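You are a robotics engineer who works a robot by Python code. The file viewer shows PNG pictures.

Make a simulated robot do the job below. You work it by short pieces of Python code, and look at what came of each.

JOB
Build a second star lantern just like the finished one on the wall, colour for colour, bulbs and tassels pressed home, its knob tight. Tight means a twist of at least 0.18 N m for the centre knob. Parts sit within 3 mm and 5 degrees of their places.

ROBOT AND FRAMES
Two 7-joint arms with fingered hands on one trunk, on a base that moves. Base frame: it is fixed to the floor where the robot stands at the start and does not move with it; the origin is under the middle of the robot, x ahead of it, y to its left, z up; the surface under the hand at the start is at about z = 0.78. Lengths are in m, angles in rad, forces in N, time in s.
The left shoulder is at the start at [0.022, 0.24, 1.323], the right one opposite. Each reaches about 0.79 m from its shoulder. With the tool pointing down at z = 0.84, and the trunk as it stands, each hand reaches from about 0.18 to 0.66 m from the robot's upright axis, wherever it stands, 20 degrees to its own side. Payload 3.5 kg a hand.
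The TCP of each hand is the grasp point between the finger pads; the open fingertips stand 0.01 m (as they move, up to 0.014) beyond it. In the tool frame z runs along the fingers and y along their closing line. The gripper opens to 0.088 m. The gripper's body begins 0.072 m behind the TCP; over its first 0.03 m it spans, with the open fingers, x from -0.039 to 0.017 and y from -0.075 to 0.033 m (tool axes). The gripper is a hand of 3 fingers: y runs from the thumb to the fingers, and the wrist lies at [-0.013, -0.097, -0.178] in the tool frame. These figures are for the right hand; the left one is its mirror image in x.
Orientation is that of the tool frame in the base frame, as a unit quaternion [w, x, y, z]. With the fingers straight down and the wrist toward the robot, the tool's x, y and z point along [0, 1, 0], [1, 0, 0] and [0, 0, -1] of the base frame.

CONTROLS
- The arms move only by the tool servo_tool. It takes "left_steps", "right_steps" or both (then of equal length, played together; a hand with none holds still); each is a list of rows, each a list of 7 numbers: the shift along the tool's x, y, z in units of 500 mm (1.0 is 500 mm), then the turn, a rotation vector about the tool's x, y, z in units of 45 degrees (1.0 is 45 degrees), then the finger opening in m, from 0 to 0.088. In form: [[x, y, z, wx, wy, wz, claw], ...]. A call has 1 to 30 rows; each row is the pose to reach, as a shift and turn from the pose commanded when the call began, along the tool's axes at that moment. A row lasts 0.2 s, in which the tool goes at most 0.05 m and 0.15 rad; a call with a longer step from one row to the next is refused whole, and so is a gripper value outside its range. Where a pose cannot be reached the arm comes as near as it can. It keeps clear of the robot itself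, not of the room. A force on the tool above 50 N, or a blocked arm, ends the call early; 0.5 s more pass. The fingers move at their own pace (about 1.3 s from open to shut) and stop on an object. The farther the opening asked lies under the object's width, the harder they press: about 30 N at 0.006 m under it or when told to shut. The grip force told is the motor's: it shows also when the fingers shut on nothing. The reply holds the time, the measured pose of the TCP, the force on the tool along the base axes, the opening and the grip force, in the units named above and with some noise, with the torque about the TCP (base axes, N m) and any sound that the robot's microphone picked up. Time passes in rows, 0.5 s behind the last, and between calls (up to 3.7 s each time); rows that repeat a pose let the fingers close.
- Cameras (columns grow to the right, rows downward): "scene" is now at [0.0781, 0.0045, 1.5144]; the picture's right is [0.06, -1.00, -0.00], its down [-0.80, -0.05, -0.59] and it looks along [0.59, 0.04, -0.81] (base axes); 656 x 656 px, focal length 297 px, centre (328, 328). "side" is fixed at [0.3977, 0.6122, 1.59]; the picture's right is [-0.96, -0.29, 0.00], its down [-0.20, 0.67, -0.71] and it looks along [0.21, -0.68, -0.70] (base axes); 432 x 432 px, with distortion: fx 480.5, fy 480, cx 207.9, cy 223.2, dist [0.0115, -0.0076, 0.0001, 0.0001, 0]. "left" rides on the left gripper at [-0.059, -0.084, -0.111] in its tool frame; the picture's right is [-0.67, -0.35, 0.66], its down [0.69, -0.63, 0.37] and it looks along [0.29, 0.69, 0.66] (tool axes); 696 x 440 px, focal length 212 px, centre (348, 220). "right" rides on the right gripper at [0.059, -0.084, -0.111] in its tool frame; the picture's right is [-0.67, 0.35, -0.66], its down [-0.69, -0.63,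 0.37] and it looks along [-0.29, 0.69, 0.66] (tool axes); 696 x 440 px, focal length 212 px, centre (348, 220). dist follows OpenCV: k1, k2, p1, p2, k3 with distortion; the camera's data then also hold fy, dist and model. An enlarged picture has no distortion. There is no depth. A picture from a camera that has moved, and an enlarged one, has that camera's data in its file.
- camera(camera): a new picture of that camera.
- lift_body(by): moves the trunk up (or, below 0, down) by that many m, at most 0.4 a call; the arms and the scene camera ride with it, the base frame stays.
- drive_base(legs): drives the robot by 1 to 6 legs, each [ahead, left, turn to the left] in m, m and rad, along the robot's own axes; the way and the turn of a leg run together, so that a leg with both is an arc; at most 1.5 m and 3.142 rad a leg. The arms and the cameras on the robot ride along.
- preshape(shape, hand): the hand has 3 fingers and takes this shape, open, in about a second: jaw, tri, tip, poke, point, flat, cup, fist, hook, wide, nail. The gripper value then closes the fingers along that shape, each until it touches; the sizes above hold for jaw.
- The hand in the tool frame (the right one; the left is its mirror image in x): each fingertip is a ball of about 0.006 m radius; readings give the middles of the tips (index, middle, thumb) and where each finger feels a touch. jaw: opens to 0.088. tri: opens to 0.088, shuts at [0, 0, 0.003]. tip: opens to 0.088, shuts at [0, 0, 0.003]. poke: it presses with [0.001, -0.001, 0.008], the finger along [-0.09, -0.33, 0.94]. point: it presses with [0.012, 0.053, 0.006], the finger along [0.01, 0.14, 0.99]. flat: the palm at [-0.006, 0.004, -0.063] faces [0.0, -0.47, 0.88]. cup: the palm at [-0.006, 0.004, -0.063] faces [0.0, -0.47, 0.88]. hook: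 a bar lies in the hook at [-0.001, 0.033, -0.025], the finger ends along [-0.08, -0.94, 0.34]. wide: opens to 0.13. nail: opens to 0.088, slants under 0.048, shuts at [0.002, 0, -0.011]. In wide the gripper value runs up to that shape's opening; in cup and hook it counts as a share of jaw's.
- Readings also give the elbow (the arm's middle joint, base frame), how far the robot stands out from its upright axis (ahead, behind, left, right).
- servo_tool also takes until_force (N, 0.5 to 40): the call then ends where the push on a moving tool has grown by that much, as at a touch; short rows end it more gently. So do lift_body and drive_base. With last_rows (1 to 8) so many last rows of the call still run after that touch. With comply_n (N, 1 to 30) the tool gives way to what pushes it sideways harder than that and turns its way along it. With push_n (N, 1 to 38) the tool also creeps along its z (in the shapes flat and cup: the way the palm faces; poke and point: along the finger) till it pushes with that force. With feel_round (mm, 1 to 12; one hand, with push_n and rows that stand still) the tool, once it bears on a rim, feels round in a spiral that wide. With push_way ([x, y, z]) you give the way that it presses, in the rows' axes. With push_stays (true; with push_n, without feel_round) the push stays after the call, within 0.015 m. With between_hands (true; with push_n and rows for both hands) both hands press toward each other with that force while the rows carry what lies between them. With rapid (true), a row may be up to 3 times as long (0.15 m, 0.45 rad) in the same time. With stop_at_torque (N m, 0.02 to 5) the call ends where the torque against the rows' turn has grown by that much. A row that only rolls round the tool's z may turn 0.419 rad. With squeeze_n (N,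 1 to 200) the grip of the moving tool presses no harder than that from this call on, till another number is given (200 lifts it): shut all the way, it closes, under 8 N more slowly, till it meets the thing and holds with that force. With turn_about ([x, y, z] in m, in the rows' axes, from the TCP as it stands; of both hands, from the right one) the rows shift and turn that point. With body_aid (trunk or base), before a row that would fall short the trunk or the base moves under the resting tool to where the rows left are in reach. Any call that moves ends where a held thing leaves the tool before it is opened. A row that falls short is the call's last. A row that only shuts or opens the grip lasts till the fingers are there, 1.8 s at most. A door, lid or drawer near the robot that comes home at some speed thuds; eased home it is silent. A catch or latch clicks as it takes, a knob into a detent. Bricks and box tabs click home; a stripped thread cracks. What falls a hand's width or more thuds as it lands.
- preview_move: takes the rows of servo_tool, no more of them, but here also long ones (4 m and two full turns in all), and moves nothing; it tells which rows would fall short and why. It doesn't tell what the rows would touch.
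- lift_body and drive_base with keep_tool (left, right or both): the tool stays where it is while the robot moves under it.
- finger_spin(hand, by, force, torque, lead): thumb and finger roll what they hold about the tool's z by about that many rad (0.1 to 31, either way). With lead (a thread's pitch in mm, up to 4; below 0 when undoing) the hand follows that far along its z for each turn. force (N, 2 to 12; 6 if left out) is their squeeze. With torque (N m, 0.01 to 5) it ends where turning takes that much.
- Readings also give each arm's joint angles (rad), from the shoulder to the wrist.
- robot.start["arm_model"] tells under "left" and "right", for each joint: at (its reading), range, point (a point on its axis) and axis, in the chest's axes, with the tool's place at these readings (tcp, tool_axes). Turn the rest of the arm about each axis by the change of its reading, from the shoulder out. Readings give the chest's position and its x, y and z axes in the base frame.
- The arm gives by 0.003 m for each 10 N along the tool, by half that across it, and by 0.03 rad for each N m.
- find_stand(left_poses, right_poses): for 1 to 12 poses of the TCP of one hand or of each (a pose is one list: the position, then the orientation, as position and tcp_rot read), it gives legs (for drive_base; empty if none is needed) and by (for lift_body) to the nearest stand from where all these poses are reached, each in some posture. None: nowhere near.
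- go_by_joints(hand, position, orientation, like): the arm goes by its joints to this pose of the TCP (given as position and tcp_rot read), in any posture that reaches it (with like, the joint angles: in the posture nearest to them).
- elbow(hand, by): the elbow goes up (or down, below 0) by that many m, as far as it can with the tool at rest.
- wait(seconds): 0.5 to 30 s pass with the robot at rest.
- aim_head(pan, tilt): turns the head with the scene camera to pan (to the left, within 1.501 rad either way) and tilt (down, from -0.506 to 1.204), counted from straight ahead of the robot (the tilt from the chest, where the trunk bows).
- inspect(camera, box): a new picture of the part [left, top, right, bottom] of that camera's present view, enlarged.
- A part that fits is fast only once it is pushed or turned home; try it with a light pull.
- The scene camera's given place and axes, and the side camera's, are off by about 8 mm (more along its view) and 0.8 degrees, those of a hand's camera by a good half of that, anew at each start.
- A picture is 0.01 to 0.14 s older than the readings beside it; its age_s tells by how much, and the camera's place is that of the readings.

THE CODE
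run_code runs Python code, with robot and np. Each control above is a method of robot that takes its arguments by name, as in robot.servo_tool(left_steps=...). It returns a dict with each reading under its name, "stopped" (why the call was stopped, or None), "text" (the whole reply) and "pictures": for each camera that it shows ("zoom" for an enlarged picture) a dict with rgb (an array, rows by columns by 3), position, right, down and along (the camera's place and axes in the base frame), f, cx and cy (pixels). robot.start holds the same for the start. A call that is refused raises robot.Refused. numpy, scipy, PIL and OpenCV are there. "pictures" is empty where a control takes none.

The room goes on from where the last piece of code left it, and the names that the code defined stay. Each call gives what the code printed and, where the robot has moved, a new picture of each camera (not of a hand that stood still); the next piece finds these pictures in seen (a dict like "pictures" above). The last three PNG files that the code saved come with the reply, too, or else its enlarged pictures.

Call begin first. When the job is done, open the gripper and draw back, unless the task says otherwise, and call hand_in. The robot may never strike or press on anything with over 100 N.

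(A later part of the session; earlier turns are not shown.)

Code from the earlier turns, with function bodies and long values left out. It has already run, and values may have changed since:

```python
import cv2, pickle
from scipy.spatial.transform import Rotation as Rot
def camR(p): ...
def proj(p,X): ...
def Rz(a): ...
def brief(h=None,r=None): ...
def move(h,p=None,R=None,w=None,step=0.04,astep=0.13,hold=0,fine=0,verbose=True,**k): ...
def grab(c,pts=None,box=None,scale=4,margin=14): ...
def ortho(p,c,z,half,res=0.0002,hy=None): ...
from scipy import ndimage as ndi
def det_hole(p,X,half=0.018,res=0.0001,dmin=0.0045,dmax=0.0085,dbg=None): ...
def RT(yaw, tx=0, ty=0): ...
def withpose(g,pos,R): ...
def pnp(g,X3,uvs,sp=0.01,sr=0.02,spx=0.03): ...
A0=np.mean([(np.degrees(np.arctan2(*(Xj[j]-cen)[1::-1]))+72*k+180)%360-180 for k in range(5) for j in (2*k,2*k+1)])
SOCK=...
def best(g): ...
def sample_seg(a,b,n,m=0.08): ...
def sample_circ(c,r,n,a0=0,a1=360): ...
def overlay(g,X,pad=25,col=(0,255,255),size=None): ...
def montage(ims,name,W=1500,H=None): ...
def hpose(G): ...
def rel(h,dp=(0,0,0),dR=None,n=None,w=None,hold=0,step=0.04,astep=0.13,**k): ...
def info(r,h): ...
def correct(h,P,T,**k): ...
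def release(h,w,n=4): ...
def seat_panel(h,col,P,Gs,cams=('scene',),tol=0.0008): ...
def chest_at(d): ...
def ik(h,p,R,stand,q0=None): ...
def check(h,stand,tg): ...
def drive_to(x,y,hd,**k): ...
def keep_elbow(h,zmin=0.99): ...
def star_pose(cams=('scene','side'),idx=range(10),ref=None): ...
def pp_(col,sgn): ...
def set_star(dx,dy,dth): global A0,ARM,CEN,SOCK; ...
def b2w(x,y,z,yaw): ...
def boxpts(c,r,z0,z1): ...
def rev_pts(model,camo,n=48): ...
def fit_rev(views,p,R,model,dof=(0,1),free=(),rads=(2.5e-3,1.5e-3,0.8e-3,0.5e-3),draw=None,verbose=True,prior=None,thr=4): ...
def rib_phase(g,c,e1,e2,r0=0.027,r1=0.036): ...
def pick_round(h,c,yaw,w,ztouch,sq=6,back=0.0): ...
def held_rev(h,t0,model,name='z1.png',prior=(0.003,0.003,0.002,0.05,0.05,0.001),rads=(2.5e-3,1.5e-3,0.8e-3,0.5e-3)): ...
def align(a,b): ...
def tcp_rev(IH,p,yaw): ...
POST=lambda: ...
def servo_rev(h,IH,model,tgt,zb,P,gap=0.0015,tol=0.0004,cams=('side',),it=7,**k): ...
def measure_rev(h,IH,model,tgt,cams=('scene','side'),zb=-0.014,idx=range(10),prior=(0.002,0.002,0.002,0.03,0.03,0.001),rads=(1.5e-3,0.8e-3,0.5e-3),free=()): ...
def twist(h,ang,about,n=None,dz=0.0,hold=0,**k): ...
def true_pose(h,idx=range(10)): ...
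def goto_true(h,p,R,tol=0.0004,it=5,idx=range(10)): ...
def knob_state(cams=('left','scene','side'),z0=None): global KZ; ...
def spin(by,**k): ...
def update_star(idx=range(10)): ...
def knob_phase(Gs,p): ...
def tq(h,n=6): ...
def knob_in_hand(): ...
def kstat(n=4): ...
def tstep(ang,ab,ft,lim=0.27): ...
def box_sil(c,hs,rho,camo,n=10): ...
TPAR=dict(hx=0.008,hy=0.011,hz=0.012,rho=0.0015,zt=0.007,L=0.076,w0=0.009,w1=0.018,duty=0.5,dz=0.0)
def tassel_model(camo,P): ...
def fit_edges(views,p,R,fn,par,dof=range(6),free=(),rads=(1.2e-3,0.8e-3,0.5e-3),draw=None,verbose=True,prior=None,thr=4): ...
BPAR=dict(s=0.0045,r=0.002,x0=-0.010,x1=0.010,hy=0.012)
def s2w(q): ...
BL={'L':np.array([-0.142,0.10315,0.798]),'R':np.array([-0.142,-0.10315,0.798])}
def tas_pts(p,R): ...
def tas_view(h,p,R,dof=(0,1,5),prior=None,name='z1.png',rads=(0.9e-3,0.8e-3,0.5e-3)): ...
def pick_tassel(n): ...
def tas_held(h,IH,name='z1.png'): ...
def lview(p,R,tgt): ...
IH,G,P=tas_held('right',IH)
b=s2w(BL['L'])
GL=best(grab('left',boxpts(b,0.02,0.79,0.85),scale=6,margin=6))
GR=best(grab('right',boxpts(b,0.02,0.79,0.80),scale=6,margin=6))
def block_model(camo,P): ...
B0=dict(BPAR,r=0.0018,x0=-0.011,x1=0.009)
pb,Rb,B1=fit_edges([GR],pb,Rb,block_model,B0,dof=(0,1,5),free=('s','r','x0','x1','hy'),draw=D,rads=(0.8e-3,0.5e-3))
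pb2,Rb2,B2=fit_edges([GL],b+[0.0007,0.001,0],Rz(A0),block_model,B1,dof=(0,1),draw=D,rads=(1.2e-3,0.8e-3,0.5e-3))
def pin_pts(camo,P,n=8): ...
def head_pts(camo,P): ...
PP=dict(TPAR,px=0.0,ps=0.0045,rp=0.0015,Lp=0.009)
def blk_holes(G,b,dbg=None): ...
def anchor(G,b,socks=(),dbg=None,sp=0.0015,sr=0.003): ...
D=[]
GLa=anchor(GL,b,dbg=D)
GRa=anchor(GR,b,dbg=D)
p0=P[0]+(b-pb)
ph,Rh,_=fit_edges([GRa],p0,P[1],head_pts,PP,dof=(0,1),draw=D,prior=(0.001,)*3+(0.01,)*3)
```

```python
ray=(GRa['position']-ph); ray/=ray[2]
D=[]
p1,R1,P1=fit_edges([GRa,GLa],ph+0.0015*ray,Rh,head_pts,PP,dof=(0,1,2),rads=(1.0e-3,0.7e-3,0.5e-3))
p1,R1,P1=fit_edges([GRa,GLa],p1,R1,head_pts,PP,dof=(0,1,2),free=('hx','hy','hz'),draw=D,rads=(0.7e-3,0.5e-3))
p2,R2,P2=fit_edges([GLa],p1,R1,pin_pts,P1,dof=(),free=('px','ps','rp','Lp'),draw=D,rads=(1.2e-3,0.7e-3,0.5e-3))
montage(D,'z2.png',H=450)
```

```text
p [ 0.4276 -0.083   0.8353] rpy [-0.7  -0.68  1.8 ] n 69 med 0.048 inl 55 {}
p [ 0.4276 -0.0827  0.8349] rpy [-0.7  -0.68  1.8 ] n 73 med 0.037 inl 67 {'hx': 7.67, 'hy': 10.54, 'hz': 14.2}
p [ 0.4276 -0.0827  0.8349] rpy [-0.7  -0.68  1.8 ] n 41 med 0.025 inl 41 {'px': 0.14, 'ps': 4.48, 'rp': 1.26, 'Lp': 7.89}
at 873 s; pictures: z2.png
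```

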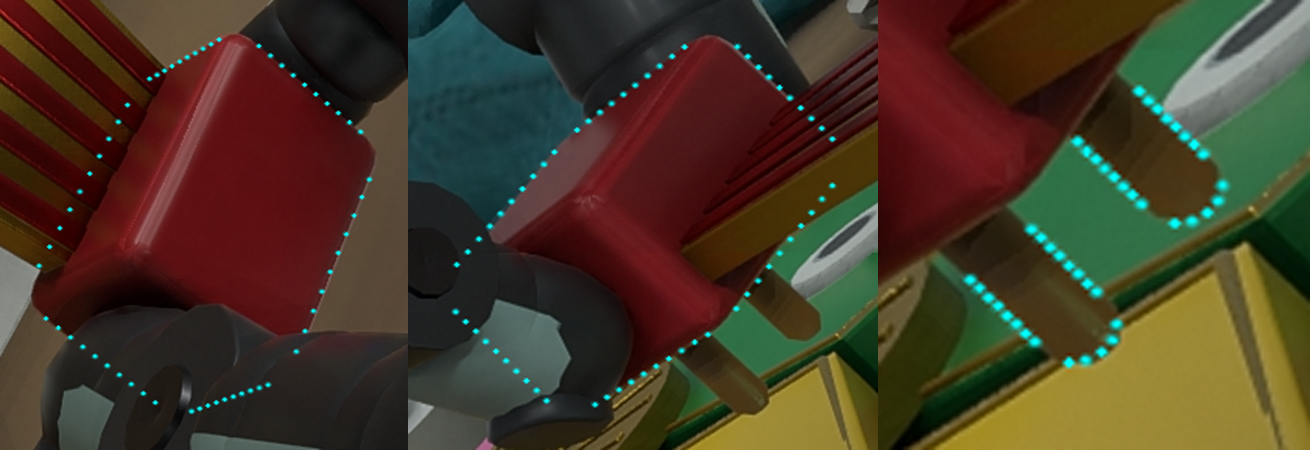

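```python
HP=dict(P2,px=0.0,ps=0.0045,Lp=0.008,hz=0.0141)
def headpin(camo,P):
    a=head_pts(camo,P)
    if camo[2]/np.linalg.norm(camo)<0.5:
        c=pin_pts(camo,P); return np.vstack([a[0],c[0]]),np.vstack([a[1],c[1]])
    return a
def blk_edges(camo,P):
    X,T=box_sil([(P['x0']+P['x1'])/2,0,-0.007],[(P['x1']-P['x0'])/2,P['hy'],0.007],0.0008,camo); return np.vstack(X),np.vstack(T)
def tas_meas(b,socks,IH,Lpose=None):
    IH,G,P=tas_held('right',IH)
    GR=best(grab('right',np.vstack([boxpts(b,0.018,0.79,0.80),boxpts(P[0],0.014,P[0][2],P[0][2]+0.014),SOCK[list(socks)]]),scale=4,margin=10))
    GL=best(grab('left',boxpts(b,0.018,0.79,P[0][2]+0.016),scale=6,margin=6))
    GRa=anchor(GR,b,socks); GLa=anchor(GL,b)
    pe,Re=hpose(GRa); p=pe+Re@IH[0]; R=Re@IH[1]; ray=GRa['position']-p; p=p+0.0008*ray/ray[2]; D=[]
    p,R,_=fit_edges([GRa,GLa],p,R,headpin,HP,dof=(0,1,2),draw=D,rads=(1.2e-3,0.7e-3,0.5e-3),prior=(0.002,)*6)
    D.append(GLa['rgb']); montage(D,'z2.png',H=450)
    e=p+R@[0,0,-0.008]-b; print('pin tips off',(e*1000).round(2),'rot',Rot.from_matrix(Rz(A0).T@R).as_euler('xyz',degrees=True).round(2))
    return IH,(p,R),e
Pm=(p1,R1)
r=correct('right',Pm,(b+[0,0,0.022],Rz(A0)),step=0.006)
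IH,Pm,e=tas_meas(b,(6,7),IH)
r=correct('right',Pm,(b+[0,0,0.013],Rz(A0)),step=0.006)
IH,Pm,e=tas_meas(b,(6,7),IH)
```

```text
p [ 0.4242 -0.0811  0.8206] rpy [-0.18 -0.41  2.32] n 157 med 0.086 inl 155 {}
IH [-0.0004  0.0002  0.0107] [ 0.31 -4.22  0.62] 0.0167 [[-0.0007, 0.0121, 0.003], [-0.0076, -0.0025, -0.0498], [0.0003, -0.0152, 0.0016]]
right 1 1 [ 0.1 -0.3  0.2  0.3  0.1 -0.1] 0.0 [np.float64(4.09)]
left 2 2 [ 0.6 -0.2 -0.   0.   0.6  0.7] 0.005 [np.float64(4.02), np.float64(4.04)]
p [ 0.4236 -0.081   0.8205] rpy [-0.16 -0.41  2.33] n 116 med 0.069 inl 93 {}
pin tips off [-1.    0.03 14.55] rot [-0.16 -0.41  0.43]
p [ 0.4248 -0.0786  0.8106] rpy [-0.13  0.22  1.87] n 156 med 0.085 inl 155 {}
IH [-0.0004  0.0002  0.0107] [ 0.13 -4.17  0.69] 0.0167 [[-0.0007, 0.0121, 0.003], [-0.0076, -0.0025, -0.0498], [0.0003, -0.0152, 0.0016]]
right 0 1 [-0.   0.4 -0.3 -0.4  0.   0. ] 0.0 []
left 2 2 [ 0.8 -0.1 -0.1 -0.4 -0.3 -0.7] 0.006 [np.float64(3.85), np.float64(3.77)]
p [ 0.4239 -0.0796  0.811 ] rpy [-0.14  0.21  1.86] n 109 med 0.062 inl 95 {}
pin tips off [-0.78  1.45  5.04] rot [-0.14  0.21 -0.04]
at 875 s; pictures: scene, right, side, z1.png, z2.png
```

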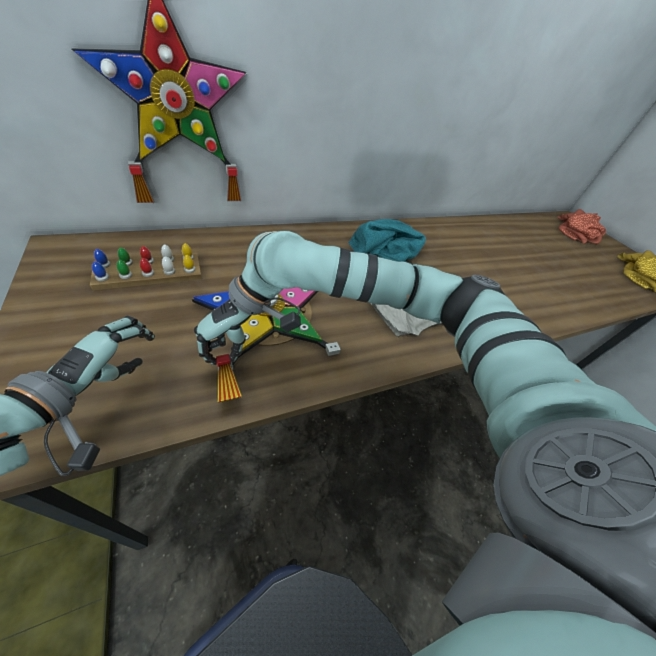

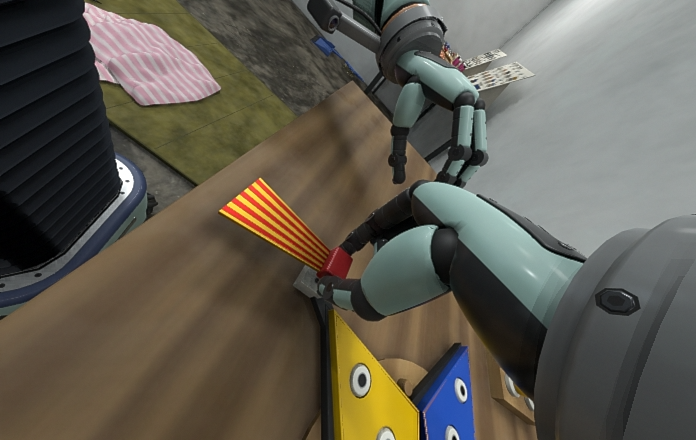

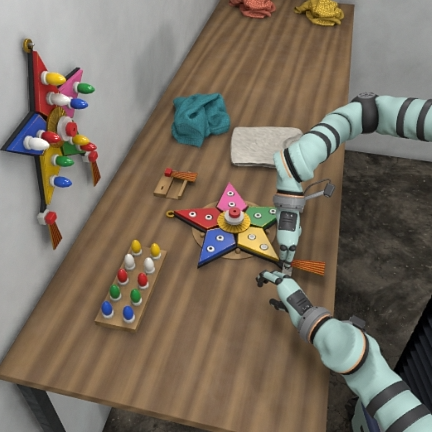

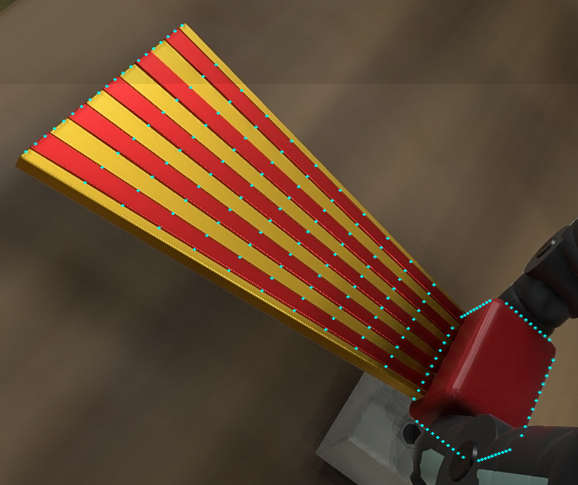

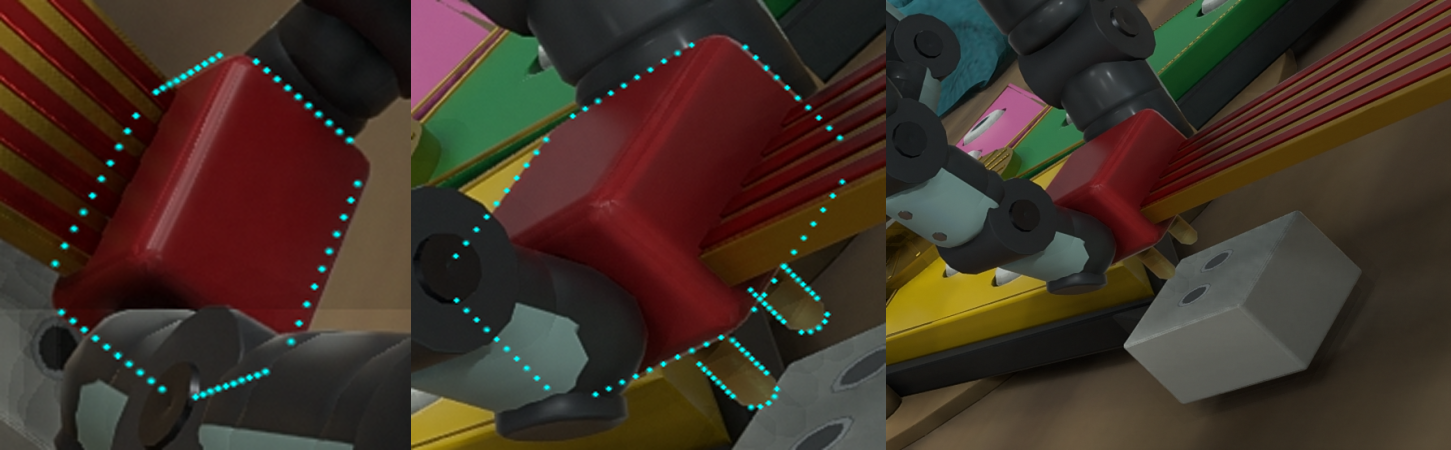

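```python
def blk_edges(camo,P):
    X,T=box_sil([(P['x0']+P['x1'])/2,0,-P['h']/2],[(P['x1']-P['x0'])/2,P['hy'],P['h']/2],0.0006,camo,n=16); return np.vstack(X),np.vstack(T)
D=[]
_,_,BE=fit_edges([GRa,GLa],b,Rz(A0),blk_edges,dict(x0=-0.011,x1=0.009,hy=0.012,h=0.014),dof=(),free=('x0','x1','hy','h'),draw=D,rads=(2e-3,1.2e-3,0.6e-3))
montage(D,'z3.png',H=450)
def anchor_blk(G,b,D=None):
    q,_,_=fit_edges([G],b,Rz(A0),blk_edges,BE,dof=(0,1),draw=D,rads=(1.5e-3,0.8e-3,0.5e-3),prior=(0.002,)*6,thr=3)
    return withpose(G,np.array(G['position'])+b-q,camR(G))
def tas_meas(b,socks,IH,left=True):
    IH,G,P=tas_held('right',IH); D=[]
    GR=best(grab('right',np.vstack([boxpts(b,0.018,0.784,0.80),boxpts(P[0],0.014,P[0][2],P[0][2]+0.014)]),scale=5,margin=2))
    GL=best(grab('left',boxpts(b,0.018,0.79,P[0][2]+0.016),scale=6,margin=6))
    GRa=anchor_blk(GR,b,D); GLa=anchor_blk(GL,b,D)
    pe,Re=hpose(GRa); p=pe+Re@IH[0]; R=Re@IH[1]; ray=GRa['position']-p; p=p+0.0005*ray/ray[2]
    print('right only',((p+R@[0,0,-0.008]-b)*1000).round(2))
    p,R,_=fit_edges([GRa,GLa],p,R,headpin,HP,dof=(0,1,2),draw=D,rads=(1.2e-3,0.7e-3,0.5e-3),prior=(0.002,)*6)
    D.append(GLa['rgb']); montage(D,'z2.png',H=400)
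    e=p+R@[0,0,-0.008]-b; print('pin tips off',(e*1000).round(2),'rot',Rot.from_matrix(Rz(A0).T@R).as_euler('xyz',degrees=True).round(2))
    return IH,(p,R),e
IH,Pm,e=tas_meas(b,(6,7),IH)
```

```text
p [ 0.4247 -0.0811  0.798 ] rpy [0.   0.   1.89] n 173 med 0.046 inl 134 {'x0': -9.99, 'x1': 9.87, 'hy': 12.01, 'h': 14.35}
p [ 0.4248 -0.0786  0.8106] rpy [-0.14  0.22  1.88] n 156 med 0.087 inl 155 {}
IH [-0.0004  0.0002  0.0106] [ 0.12 -4.16  0.7 ] 0.0167 [[-0.0007, 0.0121, 0.003], [-0.0076, -0.0025, -0.0498], [0.0003, -0.0152, 0.0016]]
p [ 0.4248 -0.0804  0.798 ] rpy [0.   0.   1.89] n 57 med 0.031 inl 53 {}
p [ 0.4253 -0.0811  0.798 ] rpy [0.   0.   1.89] n 101 med 0.085 inl 101 {}
right only [-0.16  1.47  5.07]
p [ 0.4242 -0.0798  0.8113] rpy [-0.14  0.22  1.88] n 121 med 0.053 inl 110 {}
pin tips off [-0.49  1.2   5.25] rot [-0.14  0.22 -0.01]
at 876 s; pictures: scene, side, z3.png, z1.png, z2.png
```

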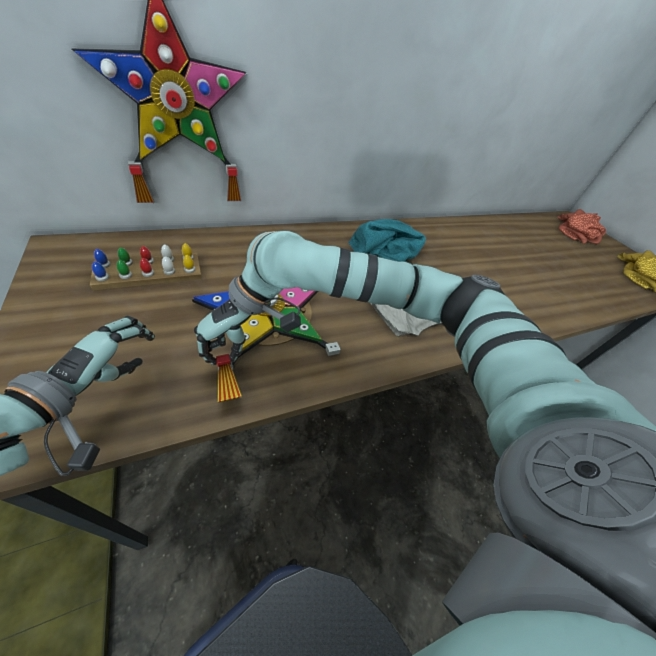

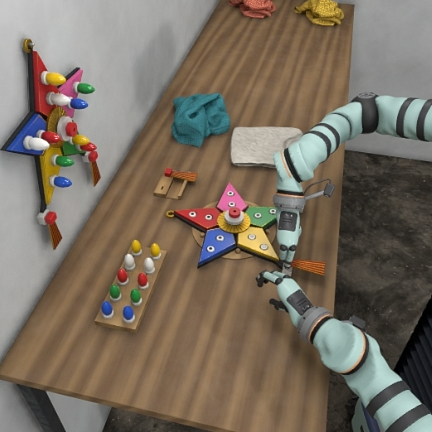

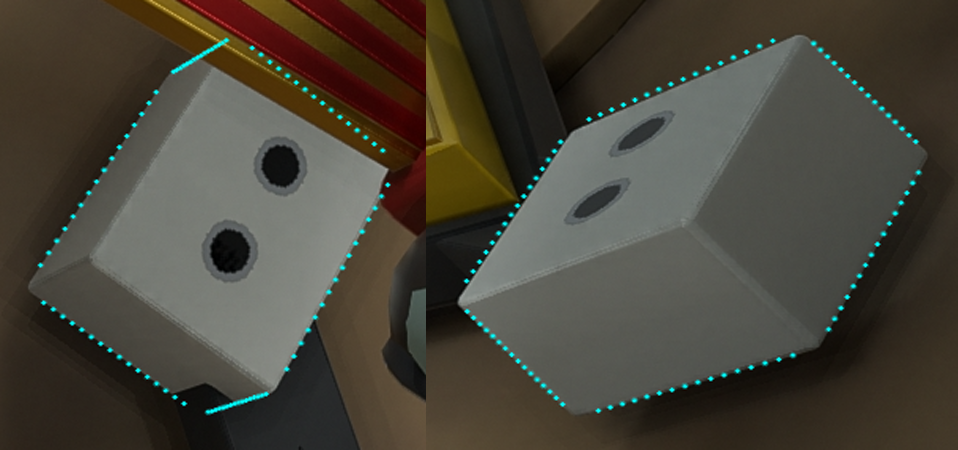

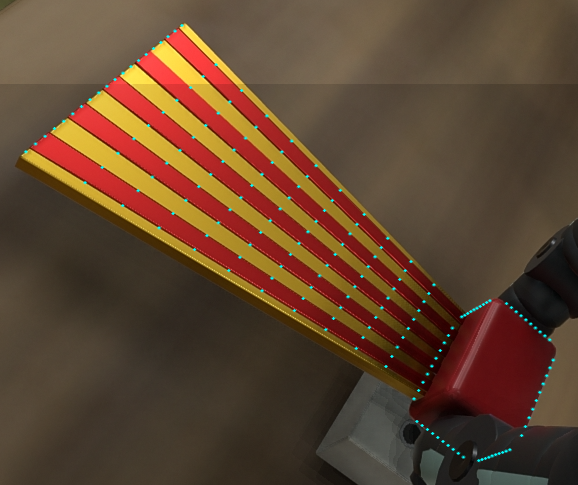

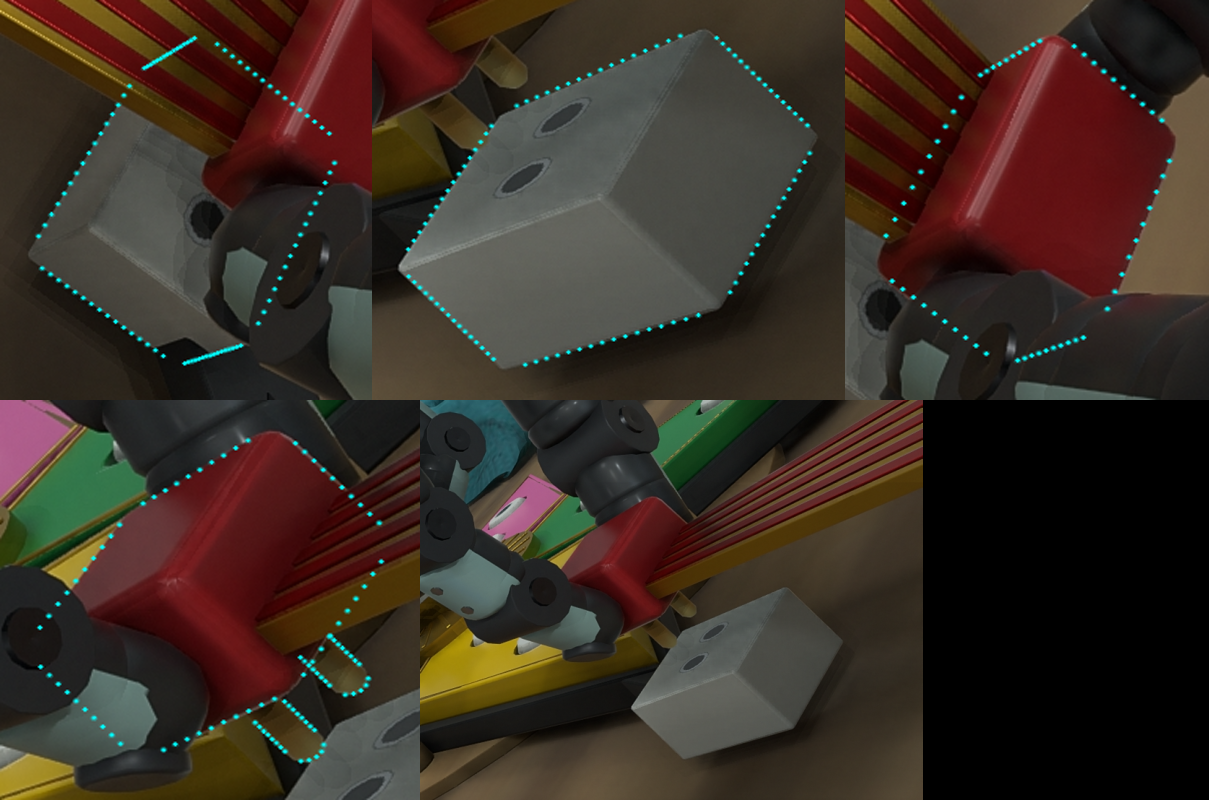

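```python
BE=dict(x0=-0.01,x1=0.01,hy=0.012,h=0.014)
def tas_servo(b,IH,e,gap=0.0015,tol=0.0004,it=6):
    for i in range(it):
        d=e-[0,0,gap]
        if np.linalg.norm(d[:2])<tol and abs(d[2])<0.0009: return IH,e,True
        gain=0.85 if np.linalg.norm(d[:2])>0.0012 else 0.6
        rel('right',[-gain*d[0],-gain*d[1],-d[2] if abs(d[2])>0.0006 else 0],n=2)
        IH,Pm,e=tas_meas(b,(),IH)
    return IH,e,False
IH,e,ok=tas_servo(b,IH,e); print(ok)
```

```text
p [ 0.4253 -0.0802  0.8062] rpy [-0.13  0.14  1.86] n 157 med 0.087 inl 153 {}
IH [-0.0004  0.0001  0.0106] [ 0.14 -4.2   0.67] 0.0167 [[-0.0007, 0.0121, 0.003], [-0.0076, -0.0025, -0.0498], [0.0003, -0.0152, 0.0016]]
p [ 0.4249 -0.0813  0.798 ] rpy [0.   0.   1.89] n 53 med 0.022 inl 49 {}
p [ 0.4249 -0.0806  0.798 ] rpy [0.   0.   1.89] n 97 med 0.018 inl 97 {}
right only [0.18 0.77 0.74]
p [ 0.4244 -0.081   0.8076] rpy [-0.13  0.14  1.86] n 113 med 0.058 inl 102 {}
pin tips off [-0.32  0.06  1.58] rot [-0.13  0.14 -0.03]
True
at 877 s; pictures: scene, right, side, z1.png, z2.png
```

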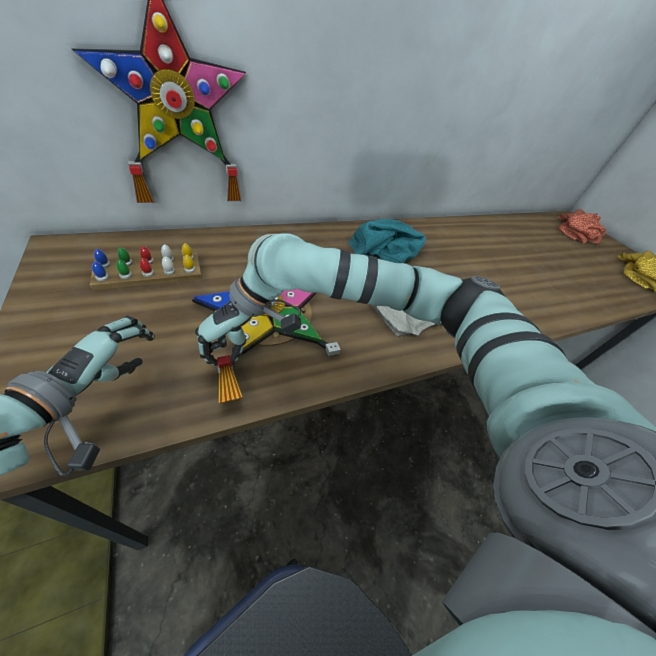

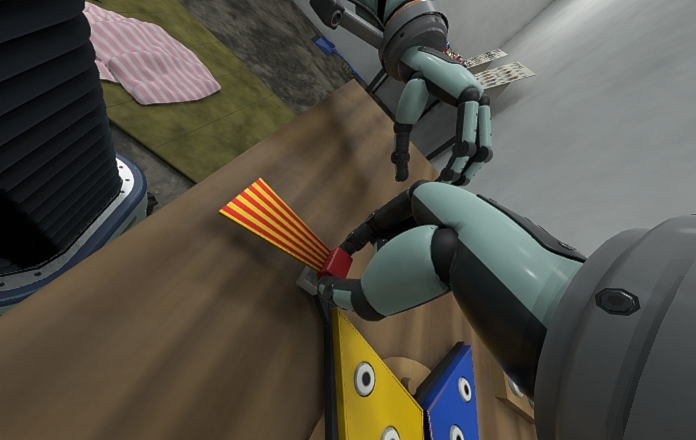

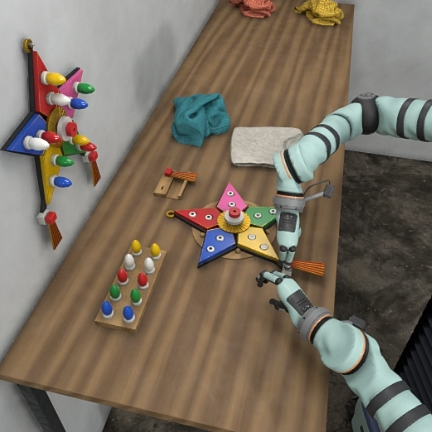

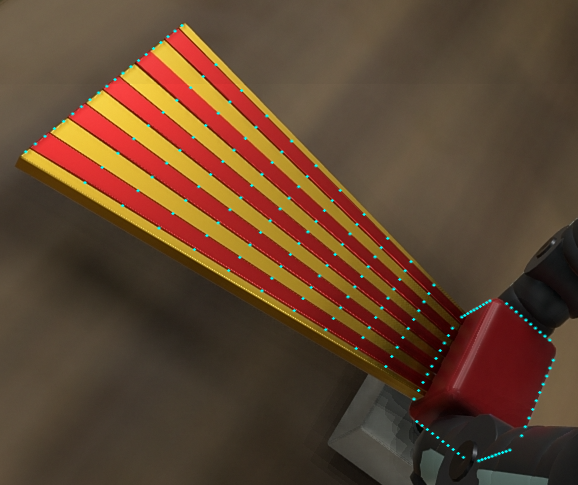

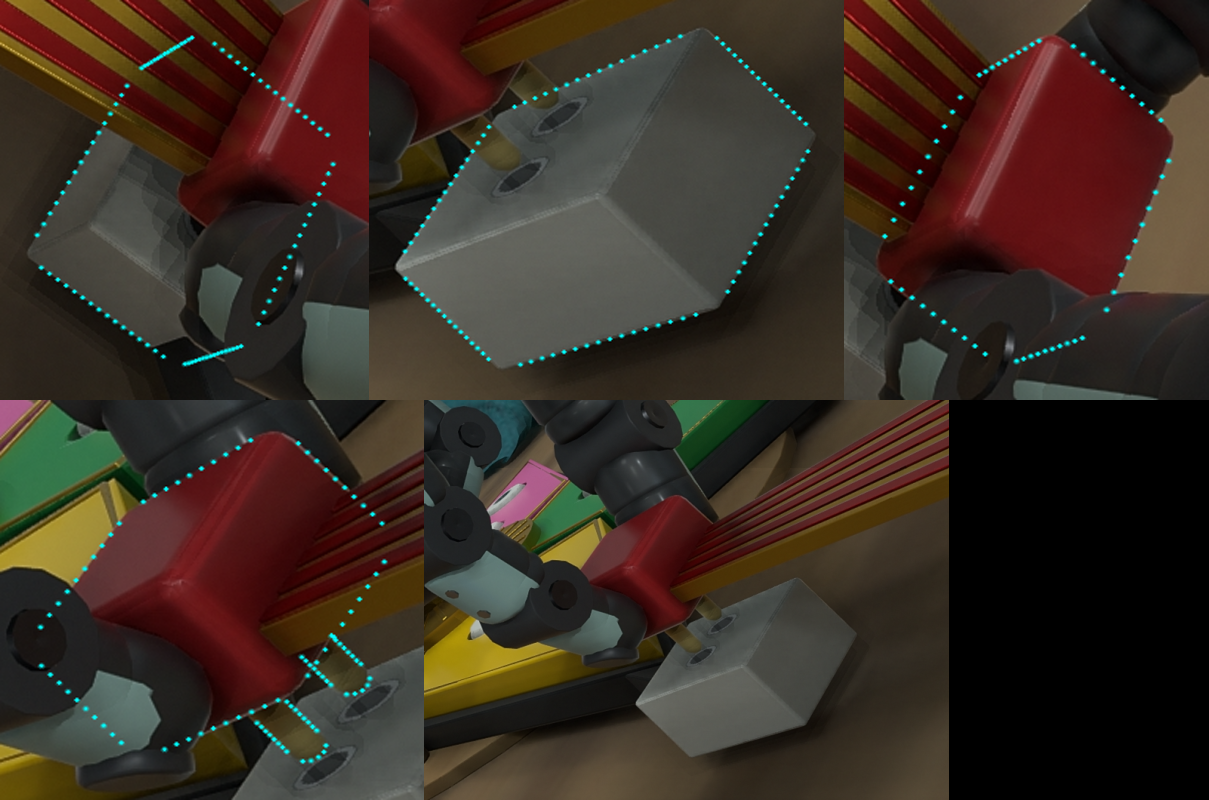

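```python
r=rel('right',[0.0002,0,-0.005],n=8,until_force=3.0); brief('right'); info(r,'right')
IH,Pm,e=tas_meas(b,(),IH); print(tq('right',3))
```

```text
right p [ 0.4259 -0.0811  0.8141] rpy [ 4.4  0.3 91.2] F [0.1, 0.3, 0.0] w 0.0166 g 14.2 elb [0.3214, -0.4326, 0.9896] stop stopped in row 8 (right hand): the force on the tool changed by as much as was asked; the commanded pose now lies on the row's line, as far along as the tool got
['right_touch: [[0.0004, 0.0113, 0.0031], -, [0.0003, -0.0114, 0.002]]']
p [ 0.4249 -0.0815  0.8034] rpy [-0.13  0.74  1.9 ] n 157 med 0.085 inl 157 {}
IH [-0.0003  0.0003  0.0104] [ 0.12 -3.65  0.72] 0.0166 [[-0.0002, 0.014, 0.0027], [-0.0076, -0.0025, -0.0498], [0.0003, -0.0152, 0.0016]]
p [ 0.4242 -0.0823  0.798 ] rpy [0.   0.   1.89] n 49 med 0.026 inl 44 {}
p [ 0.4245 -0.0814  0.798 ] rpy [0.   0.   1.89] n 98 med 0.018 inl 97 {}
right only [ 0.34  0.43 -2.06]
p [ 0.4246 -0.0812  0.8045] rpy [-0.13  0.74  1.9 ] n 108 med 0.058 inl 97 {}
pin tips off [-0.14 -0.12 -1.51] rot [-0.13  0.74  0.01]
(array([ 0.02  , -0.0167, -0.0067]), array([-0.0667,  0.0533,  1.3533]))
at 882 s; pictures: scene, right, side, z1.png, z2.png
```

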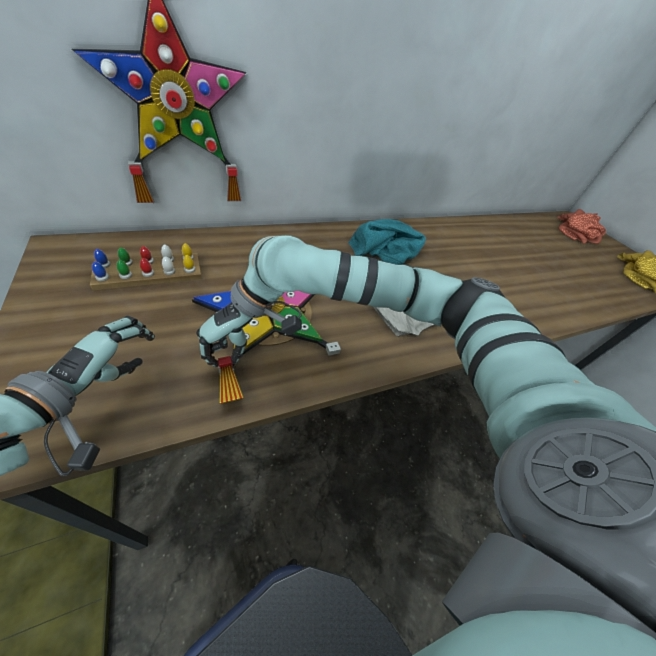

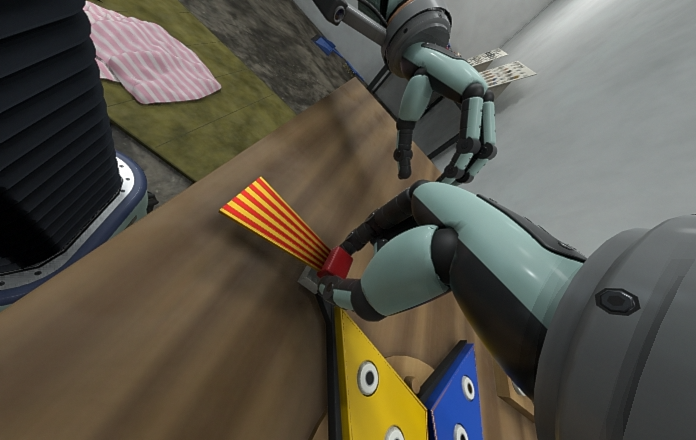

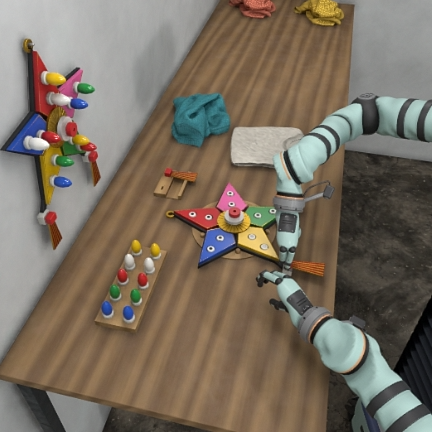

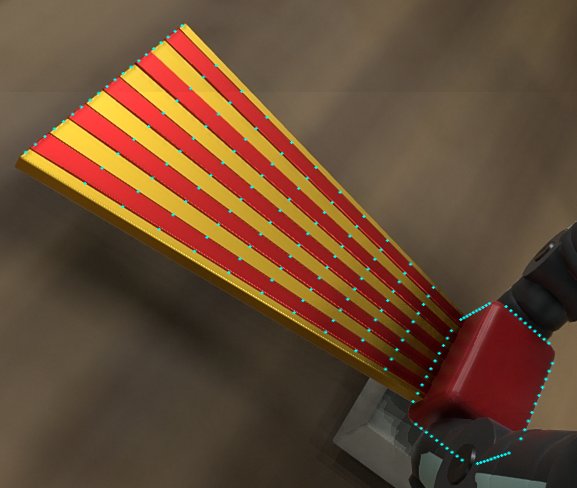

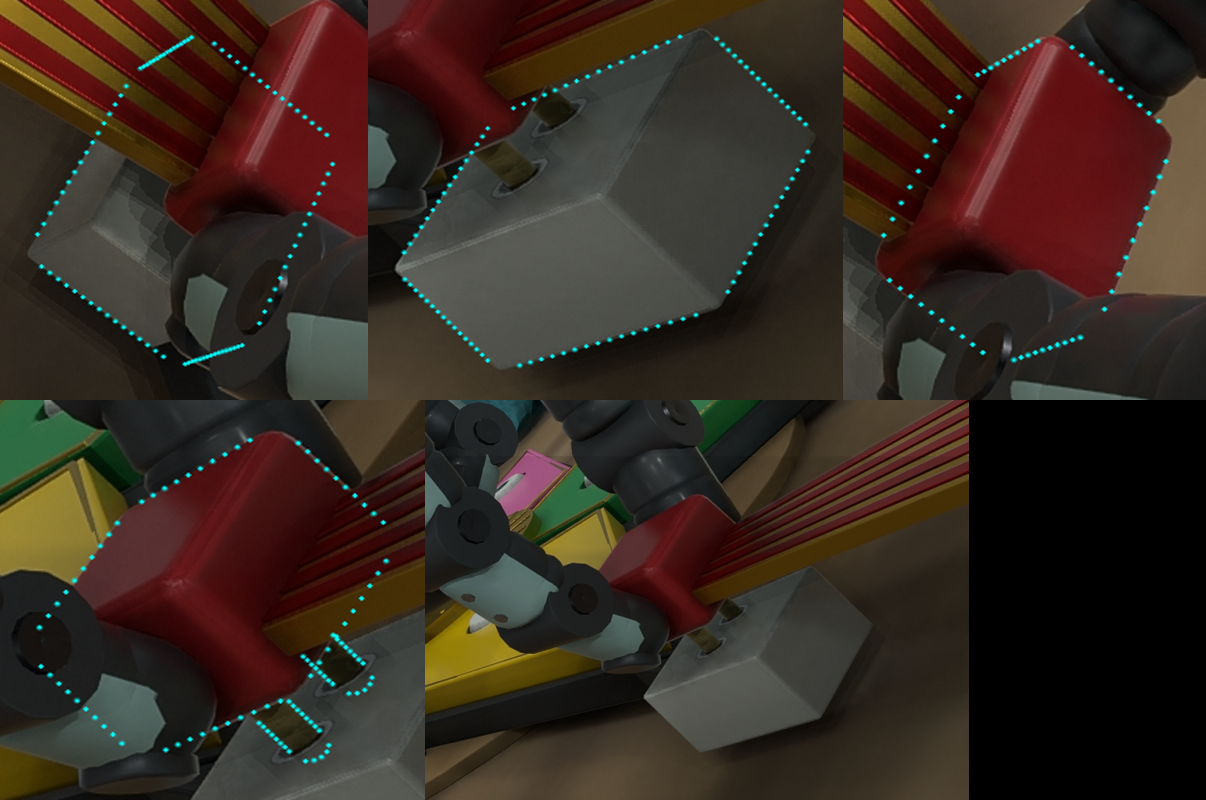

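```python
def sounds(r): return [l for l in r['text'].split('\n') if any(k in l.lower() for k in('sound','click','hear','thud','crack','micro'))]
r=rel('right',[0,0,-0.004],n=8,until_force=5.0); brief('right'); print(sounds(r))
IH,Pm,e=tas_meas(b,(),IH); print(tq('right',3)); star_pose(cams=('side',))
```

```text
right p [ 0.4263 -0.0814  0.8125] rpy [ 4.2  0.3 91.2] F [-0.8, -2.0, 4.5] w 0.0173 g 14.3 elb [0.3194, -0.4278, 0.9855] stop None
[]
p [ 0.4253 -0.0814  0.8019] rpy [-0.8   2.59  1.94] n 158 med 0.091 inl 155 {}
IH [-0.     -0.0001  0.0099] [-0.52 -1.73  0.75] 0.0174 [[-0.0004, 0.0134, 0.0029], [-0.0076, -0.0025, -0.0498], [0.0003, -0.0152, 0.0016]]
p [ 0.4244 -0.0812  0.798 ] rpy [0.   0.   1.89] n 40 med 0.061 inl 35 {}
p [ 0.4245 -0.0815  0.798 ] rpy [0.   0.   1.89] n 78 med 0.018 inl 76 {}
right only [ 0.38 -0.68 -3.64]
p [ 0.4253 -0.0815  0.8028] rpy [-0.8   2.59  1.94] n 97 med 0.118 inl 65 {}
pin tips off [ 0.22 -0.61 -3.17] rot [-0.8   2.59  0.04]
(array([-0.0567,  0.    ,  0.0267]), array([ 0.0567, -1.83  ,  4.69  ]))
side 8 shift mm [ 0.01 -0.19] turn deg 0.244 scale 1.0008
at 885 s; pictures: scene, side, z1.png, z2.png
```

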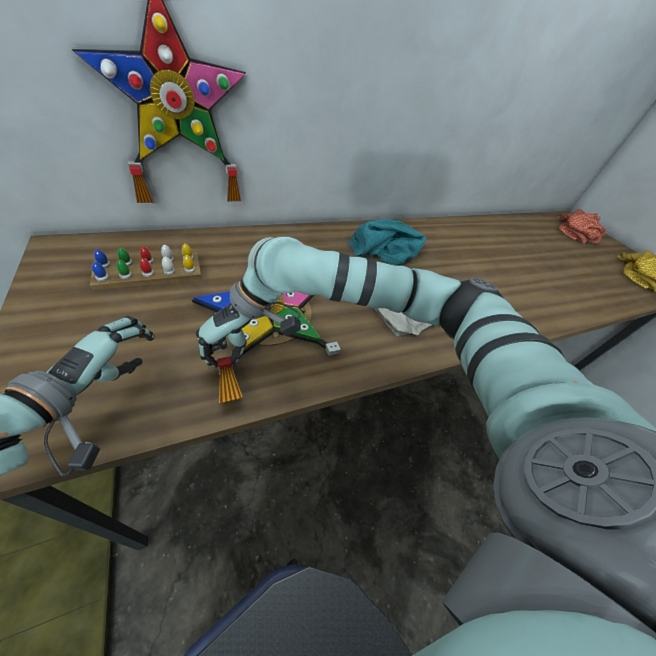

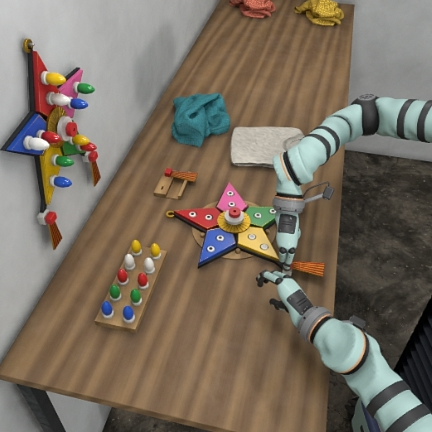

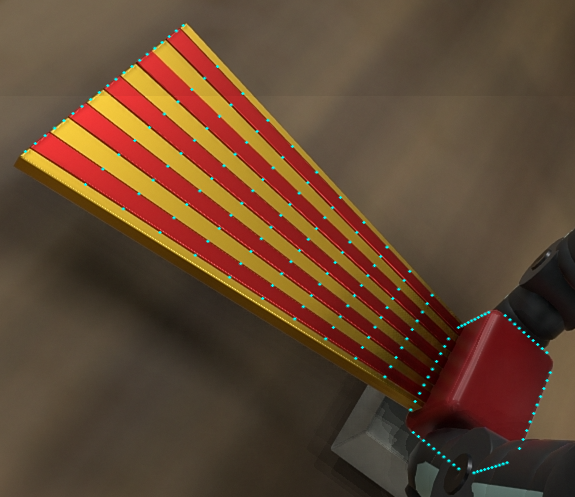

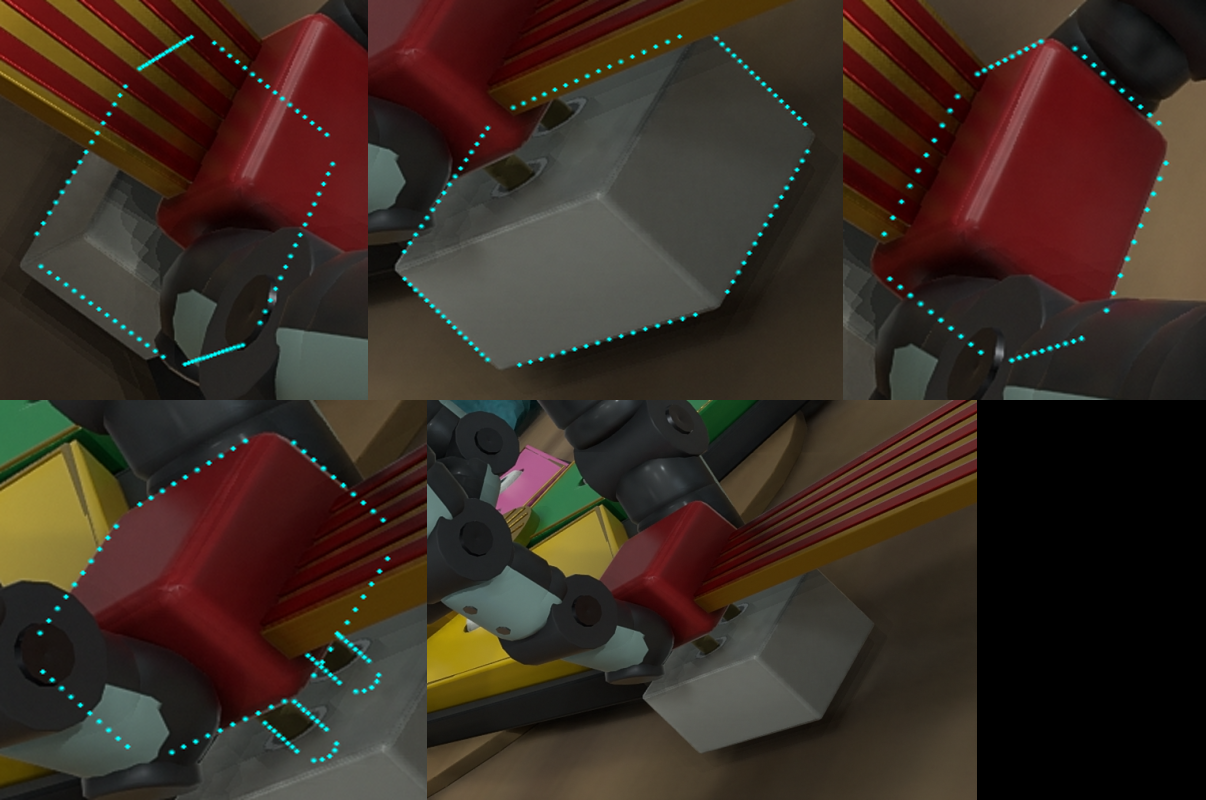

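```python
r=rel('right',[-0.0005,-0.0003,-0.004],n=8,until_force=5.0); brief('right'); print(sounds(r))
IH,Pm,e=tas_meas(b,(),IH); print(tq('right',3)); star_pose(cams=('side',))
```

```text
right p [ 0.4255 -0.0812  0.8084] rpy [ 4.4  0.3 91.2] F [-0.7, -0.1, 7.6] w 0.0174 g 13.9 elb [0.3198, -0.4316, 0.9823] stop None
[]
p [ 0.4242 -0.0812  0.7981] rpy [-0.63  2.95  1.95] n 157 med 0.083 inl 155 {}
IH [0.0001 0.0001 0.0094] [-0.32 -1.41  0.8 ] 0.0174 [[-0.0004, 0.0134, 0.0029], [-0.0076, -0.0025, -0.0498], [0.0003, -0.0152, 0.0016]]
p [ 0.4237 -0.0811  0.798 ] rpy [0.   0.   1.89] n 26 med 0.098 inl 21 {}
p [ 0.4246 -0.0813  0.798 ] rpy [0.   0.   1.89] n 46 med 0.045 inl 46 {}
right only [-0.09 -0.6  -7.39]
p [ 0.4249 -0.0814  0.7984] rpy [-0.63  2.95  1.95] n 89 med 0.069 inl 68 {}
pin tips off [-0.19 -0.46 -7.57] rot [-0.63  2.95  0.06]
(array([-0.02  ,  0.01  ,  0.0167]), array([-0.5333,  0.13  ,  7.51  ]))
side 5 shift mm [ 1.21 -5.75] turn deg 0.305 scale 1.0286
at 889 s; pictures: scene, right, side, z1.png, z2.png
```

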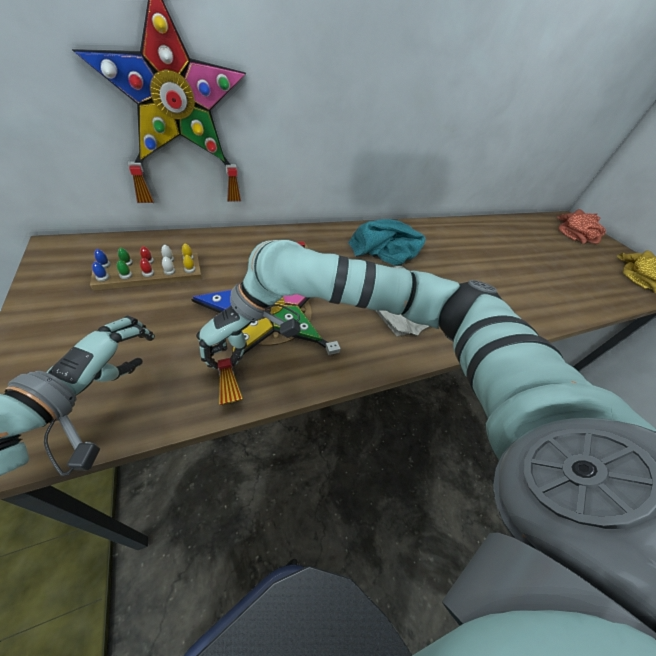

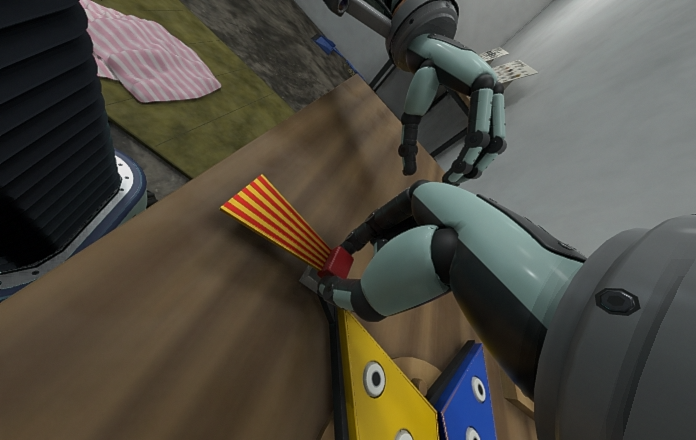

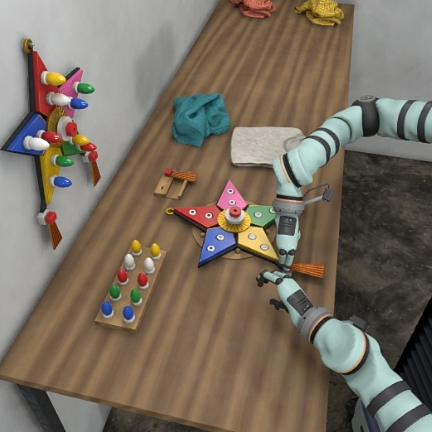

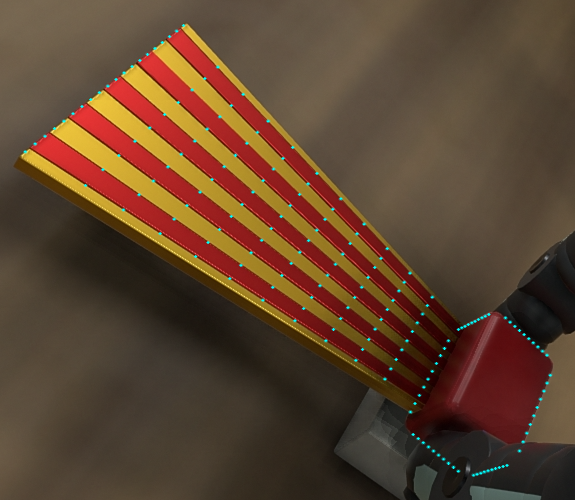

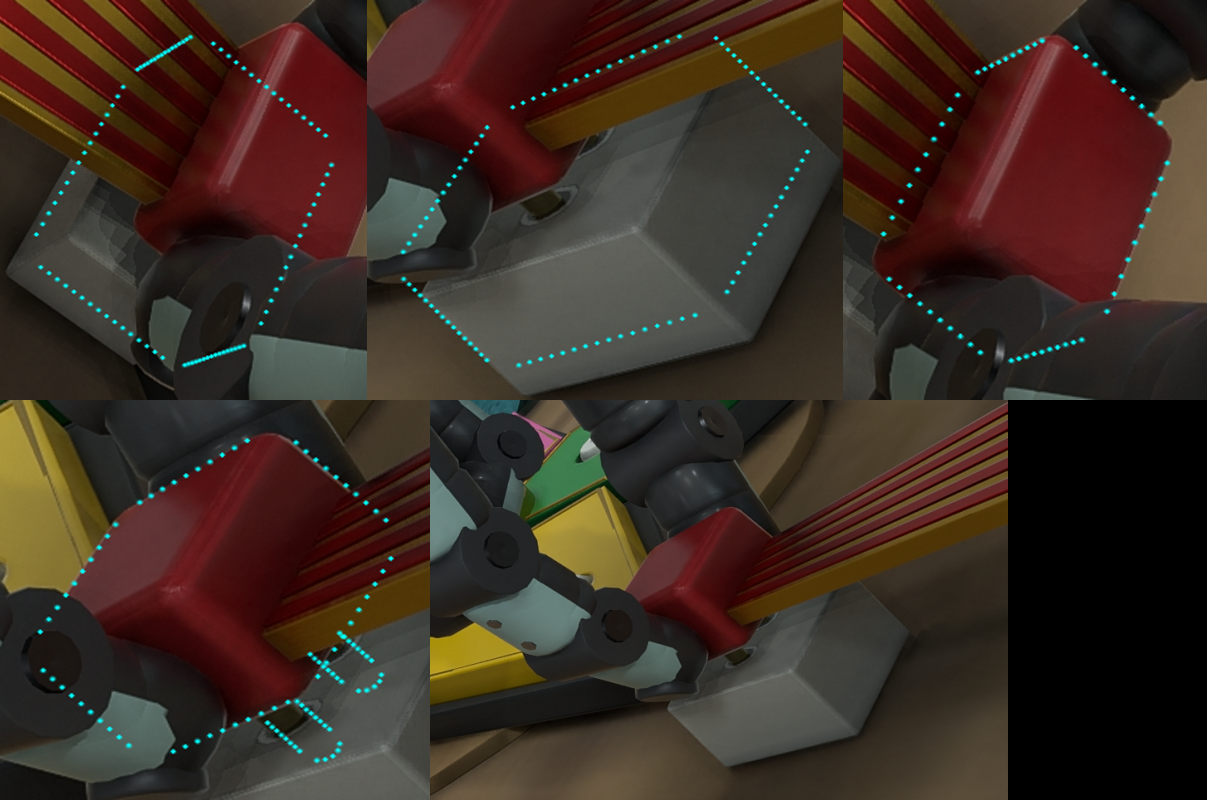

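```python
r=rel('right',[0,0,0.004],n=10,hold=2); brief('right'); print(sounds(r)); print(tq('right',2)[1])
for i in range(4):
    F=tq('right',2)[1]
    if F[2]<1.2: break
    r=rel('right',[0,0,0.0009],n=3,hold=1); brief('right'); print(sounds(r))
print(tq('right',2)[1]); star_pose(cams=('side',))
IH,Pm,e=tas_meas(b,(),IH)
```

```text
right p [ 0.4272 -0.08    0.8099] rpy [ 4.4  0.4 91.2] F [-0.9, 0.2, 4.7] w 0.0174 g 13.9 elb [0.3205, -0.4324, 0.9858] stop None
[]
[-0.695 -0.065  4.275]
right p [ 0.4271 -0.0801  0.8104] rpy [ 4.4  0.4 91.2] F [-0.2, -0.6, -0.8] w 0.0174 g 14.1 elb [0.3177, -0.4324, 0.9876] stop None
[]
[ 0.075  0.215 -0.105]
side 8 shift mm [ 0.2  -0.02] turn deg 0.276 scale 1.0008
p [ 0.4261 -0.0808  0.8007] rpy [-0.71  1.28  1.99] n 156 med 0.091 inl 156 {}
IH [-0.0002  0.0001  0.0102] [-0.38 -3.09  0.88] 0.0174 [[-0.0004, 0.0134, 0.0029], [-0.0076, -0.0025, -0.0498], [0.0003, -0.0152, 0.0016]]
p [ 0.4246 -0.0817  0.798 ] rpy [0.   0.   1.89] n 52 med 0.057 inl 43 {}
p [ 0.4246 -0.0814  0.798 ] rpy [0.   0.   1.89] n 81 med 0.022 inl 74 {}
right only [ 1.2   0.5  -4.81]
p [ 0.4256 -0.0809  0.8016] rpy [-0.71  1.28  1.99] n 82 med 0.06 inl 67 {}
pin tips off [ 0.79  0.05 -4.38] rot [-0.71  1.28  0.1 ]
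at 897 s; pictures: scene, right, side, z1.png, z2.png
```

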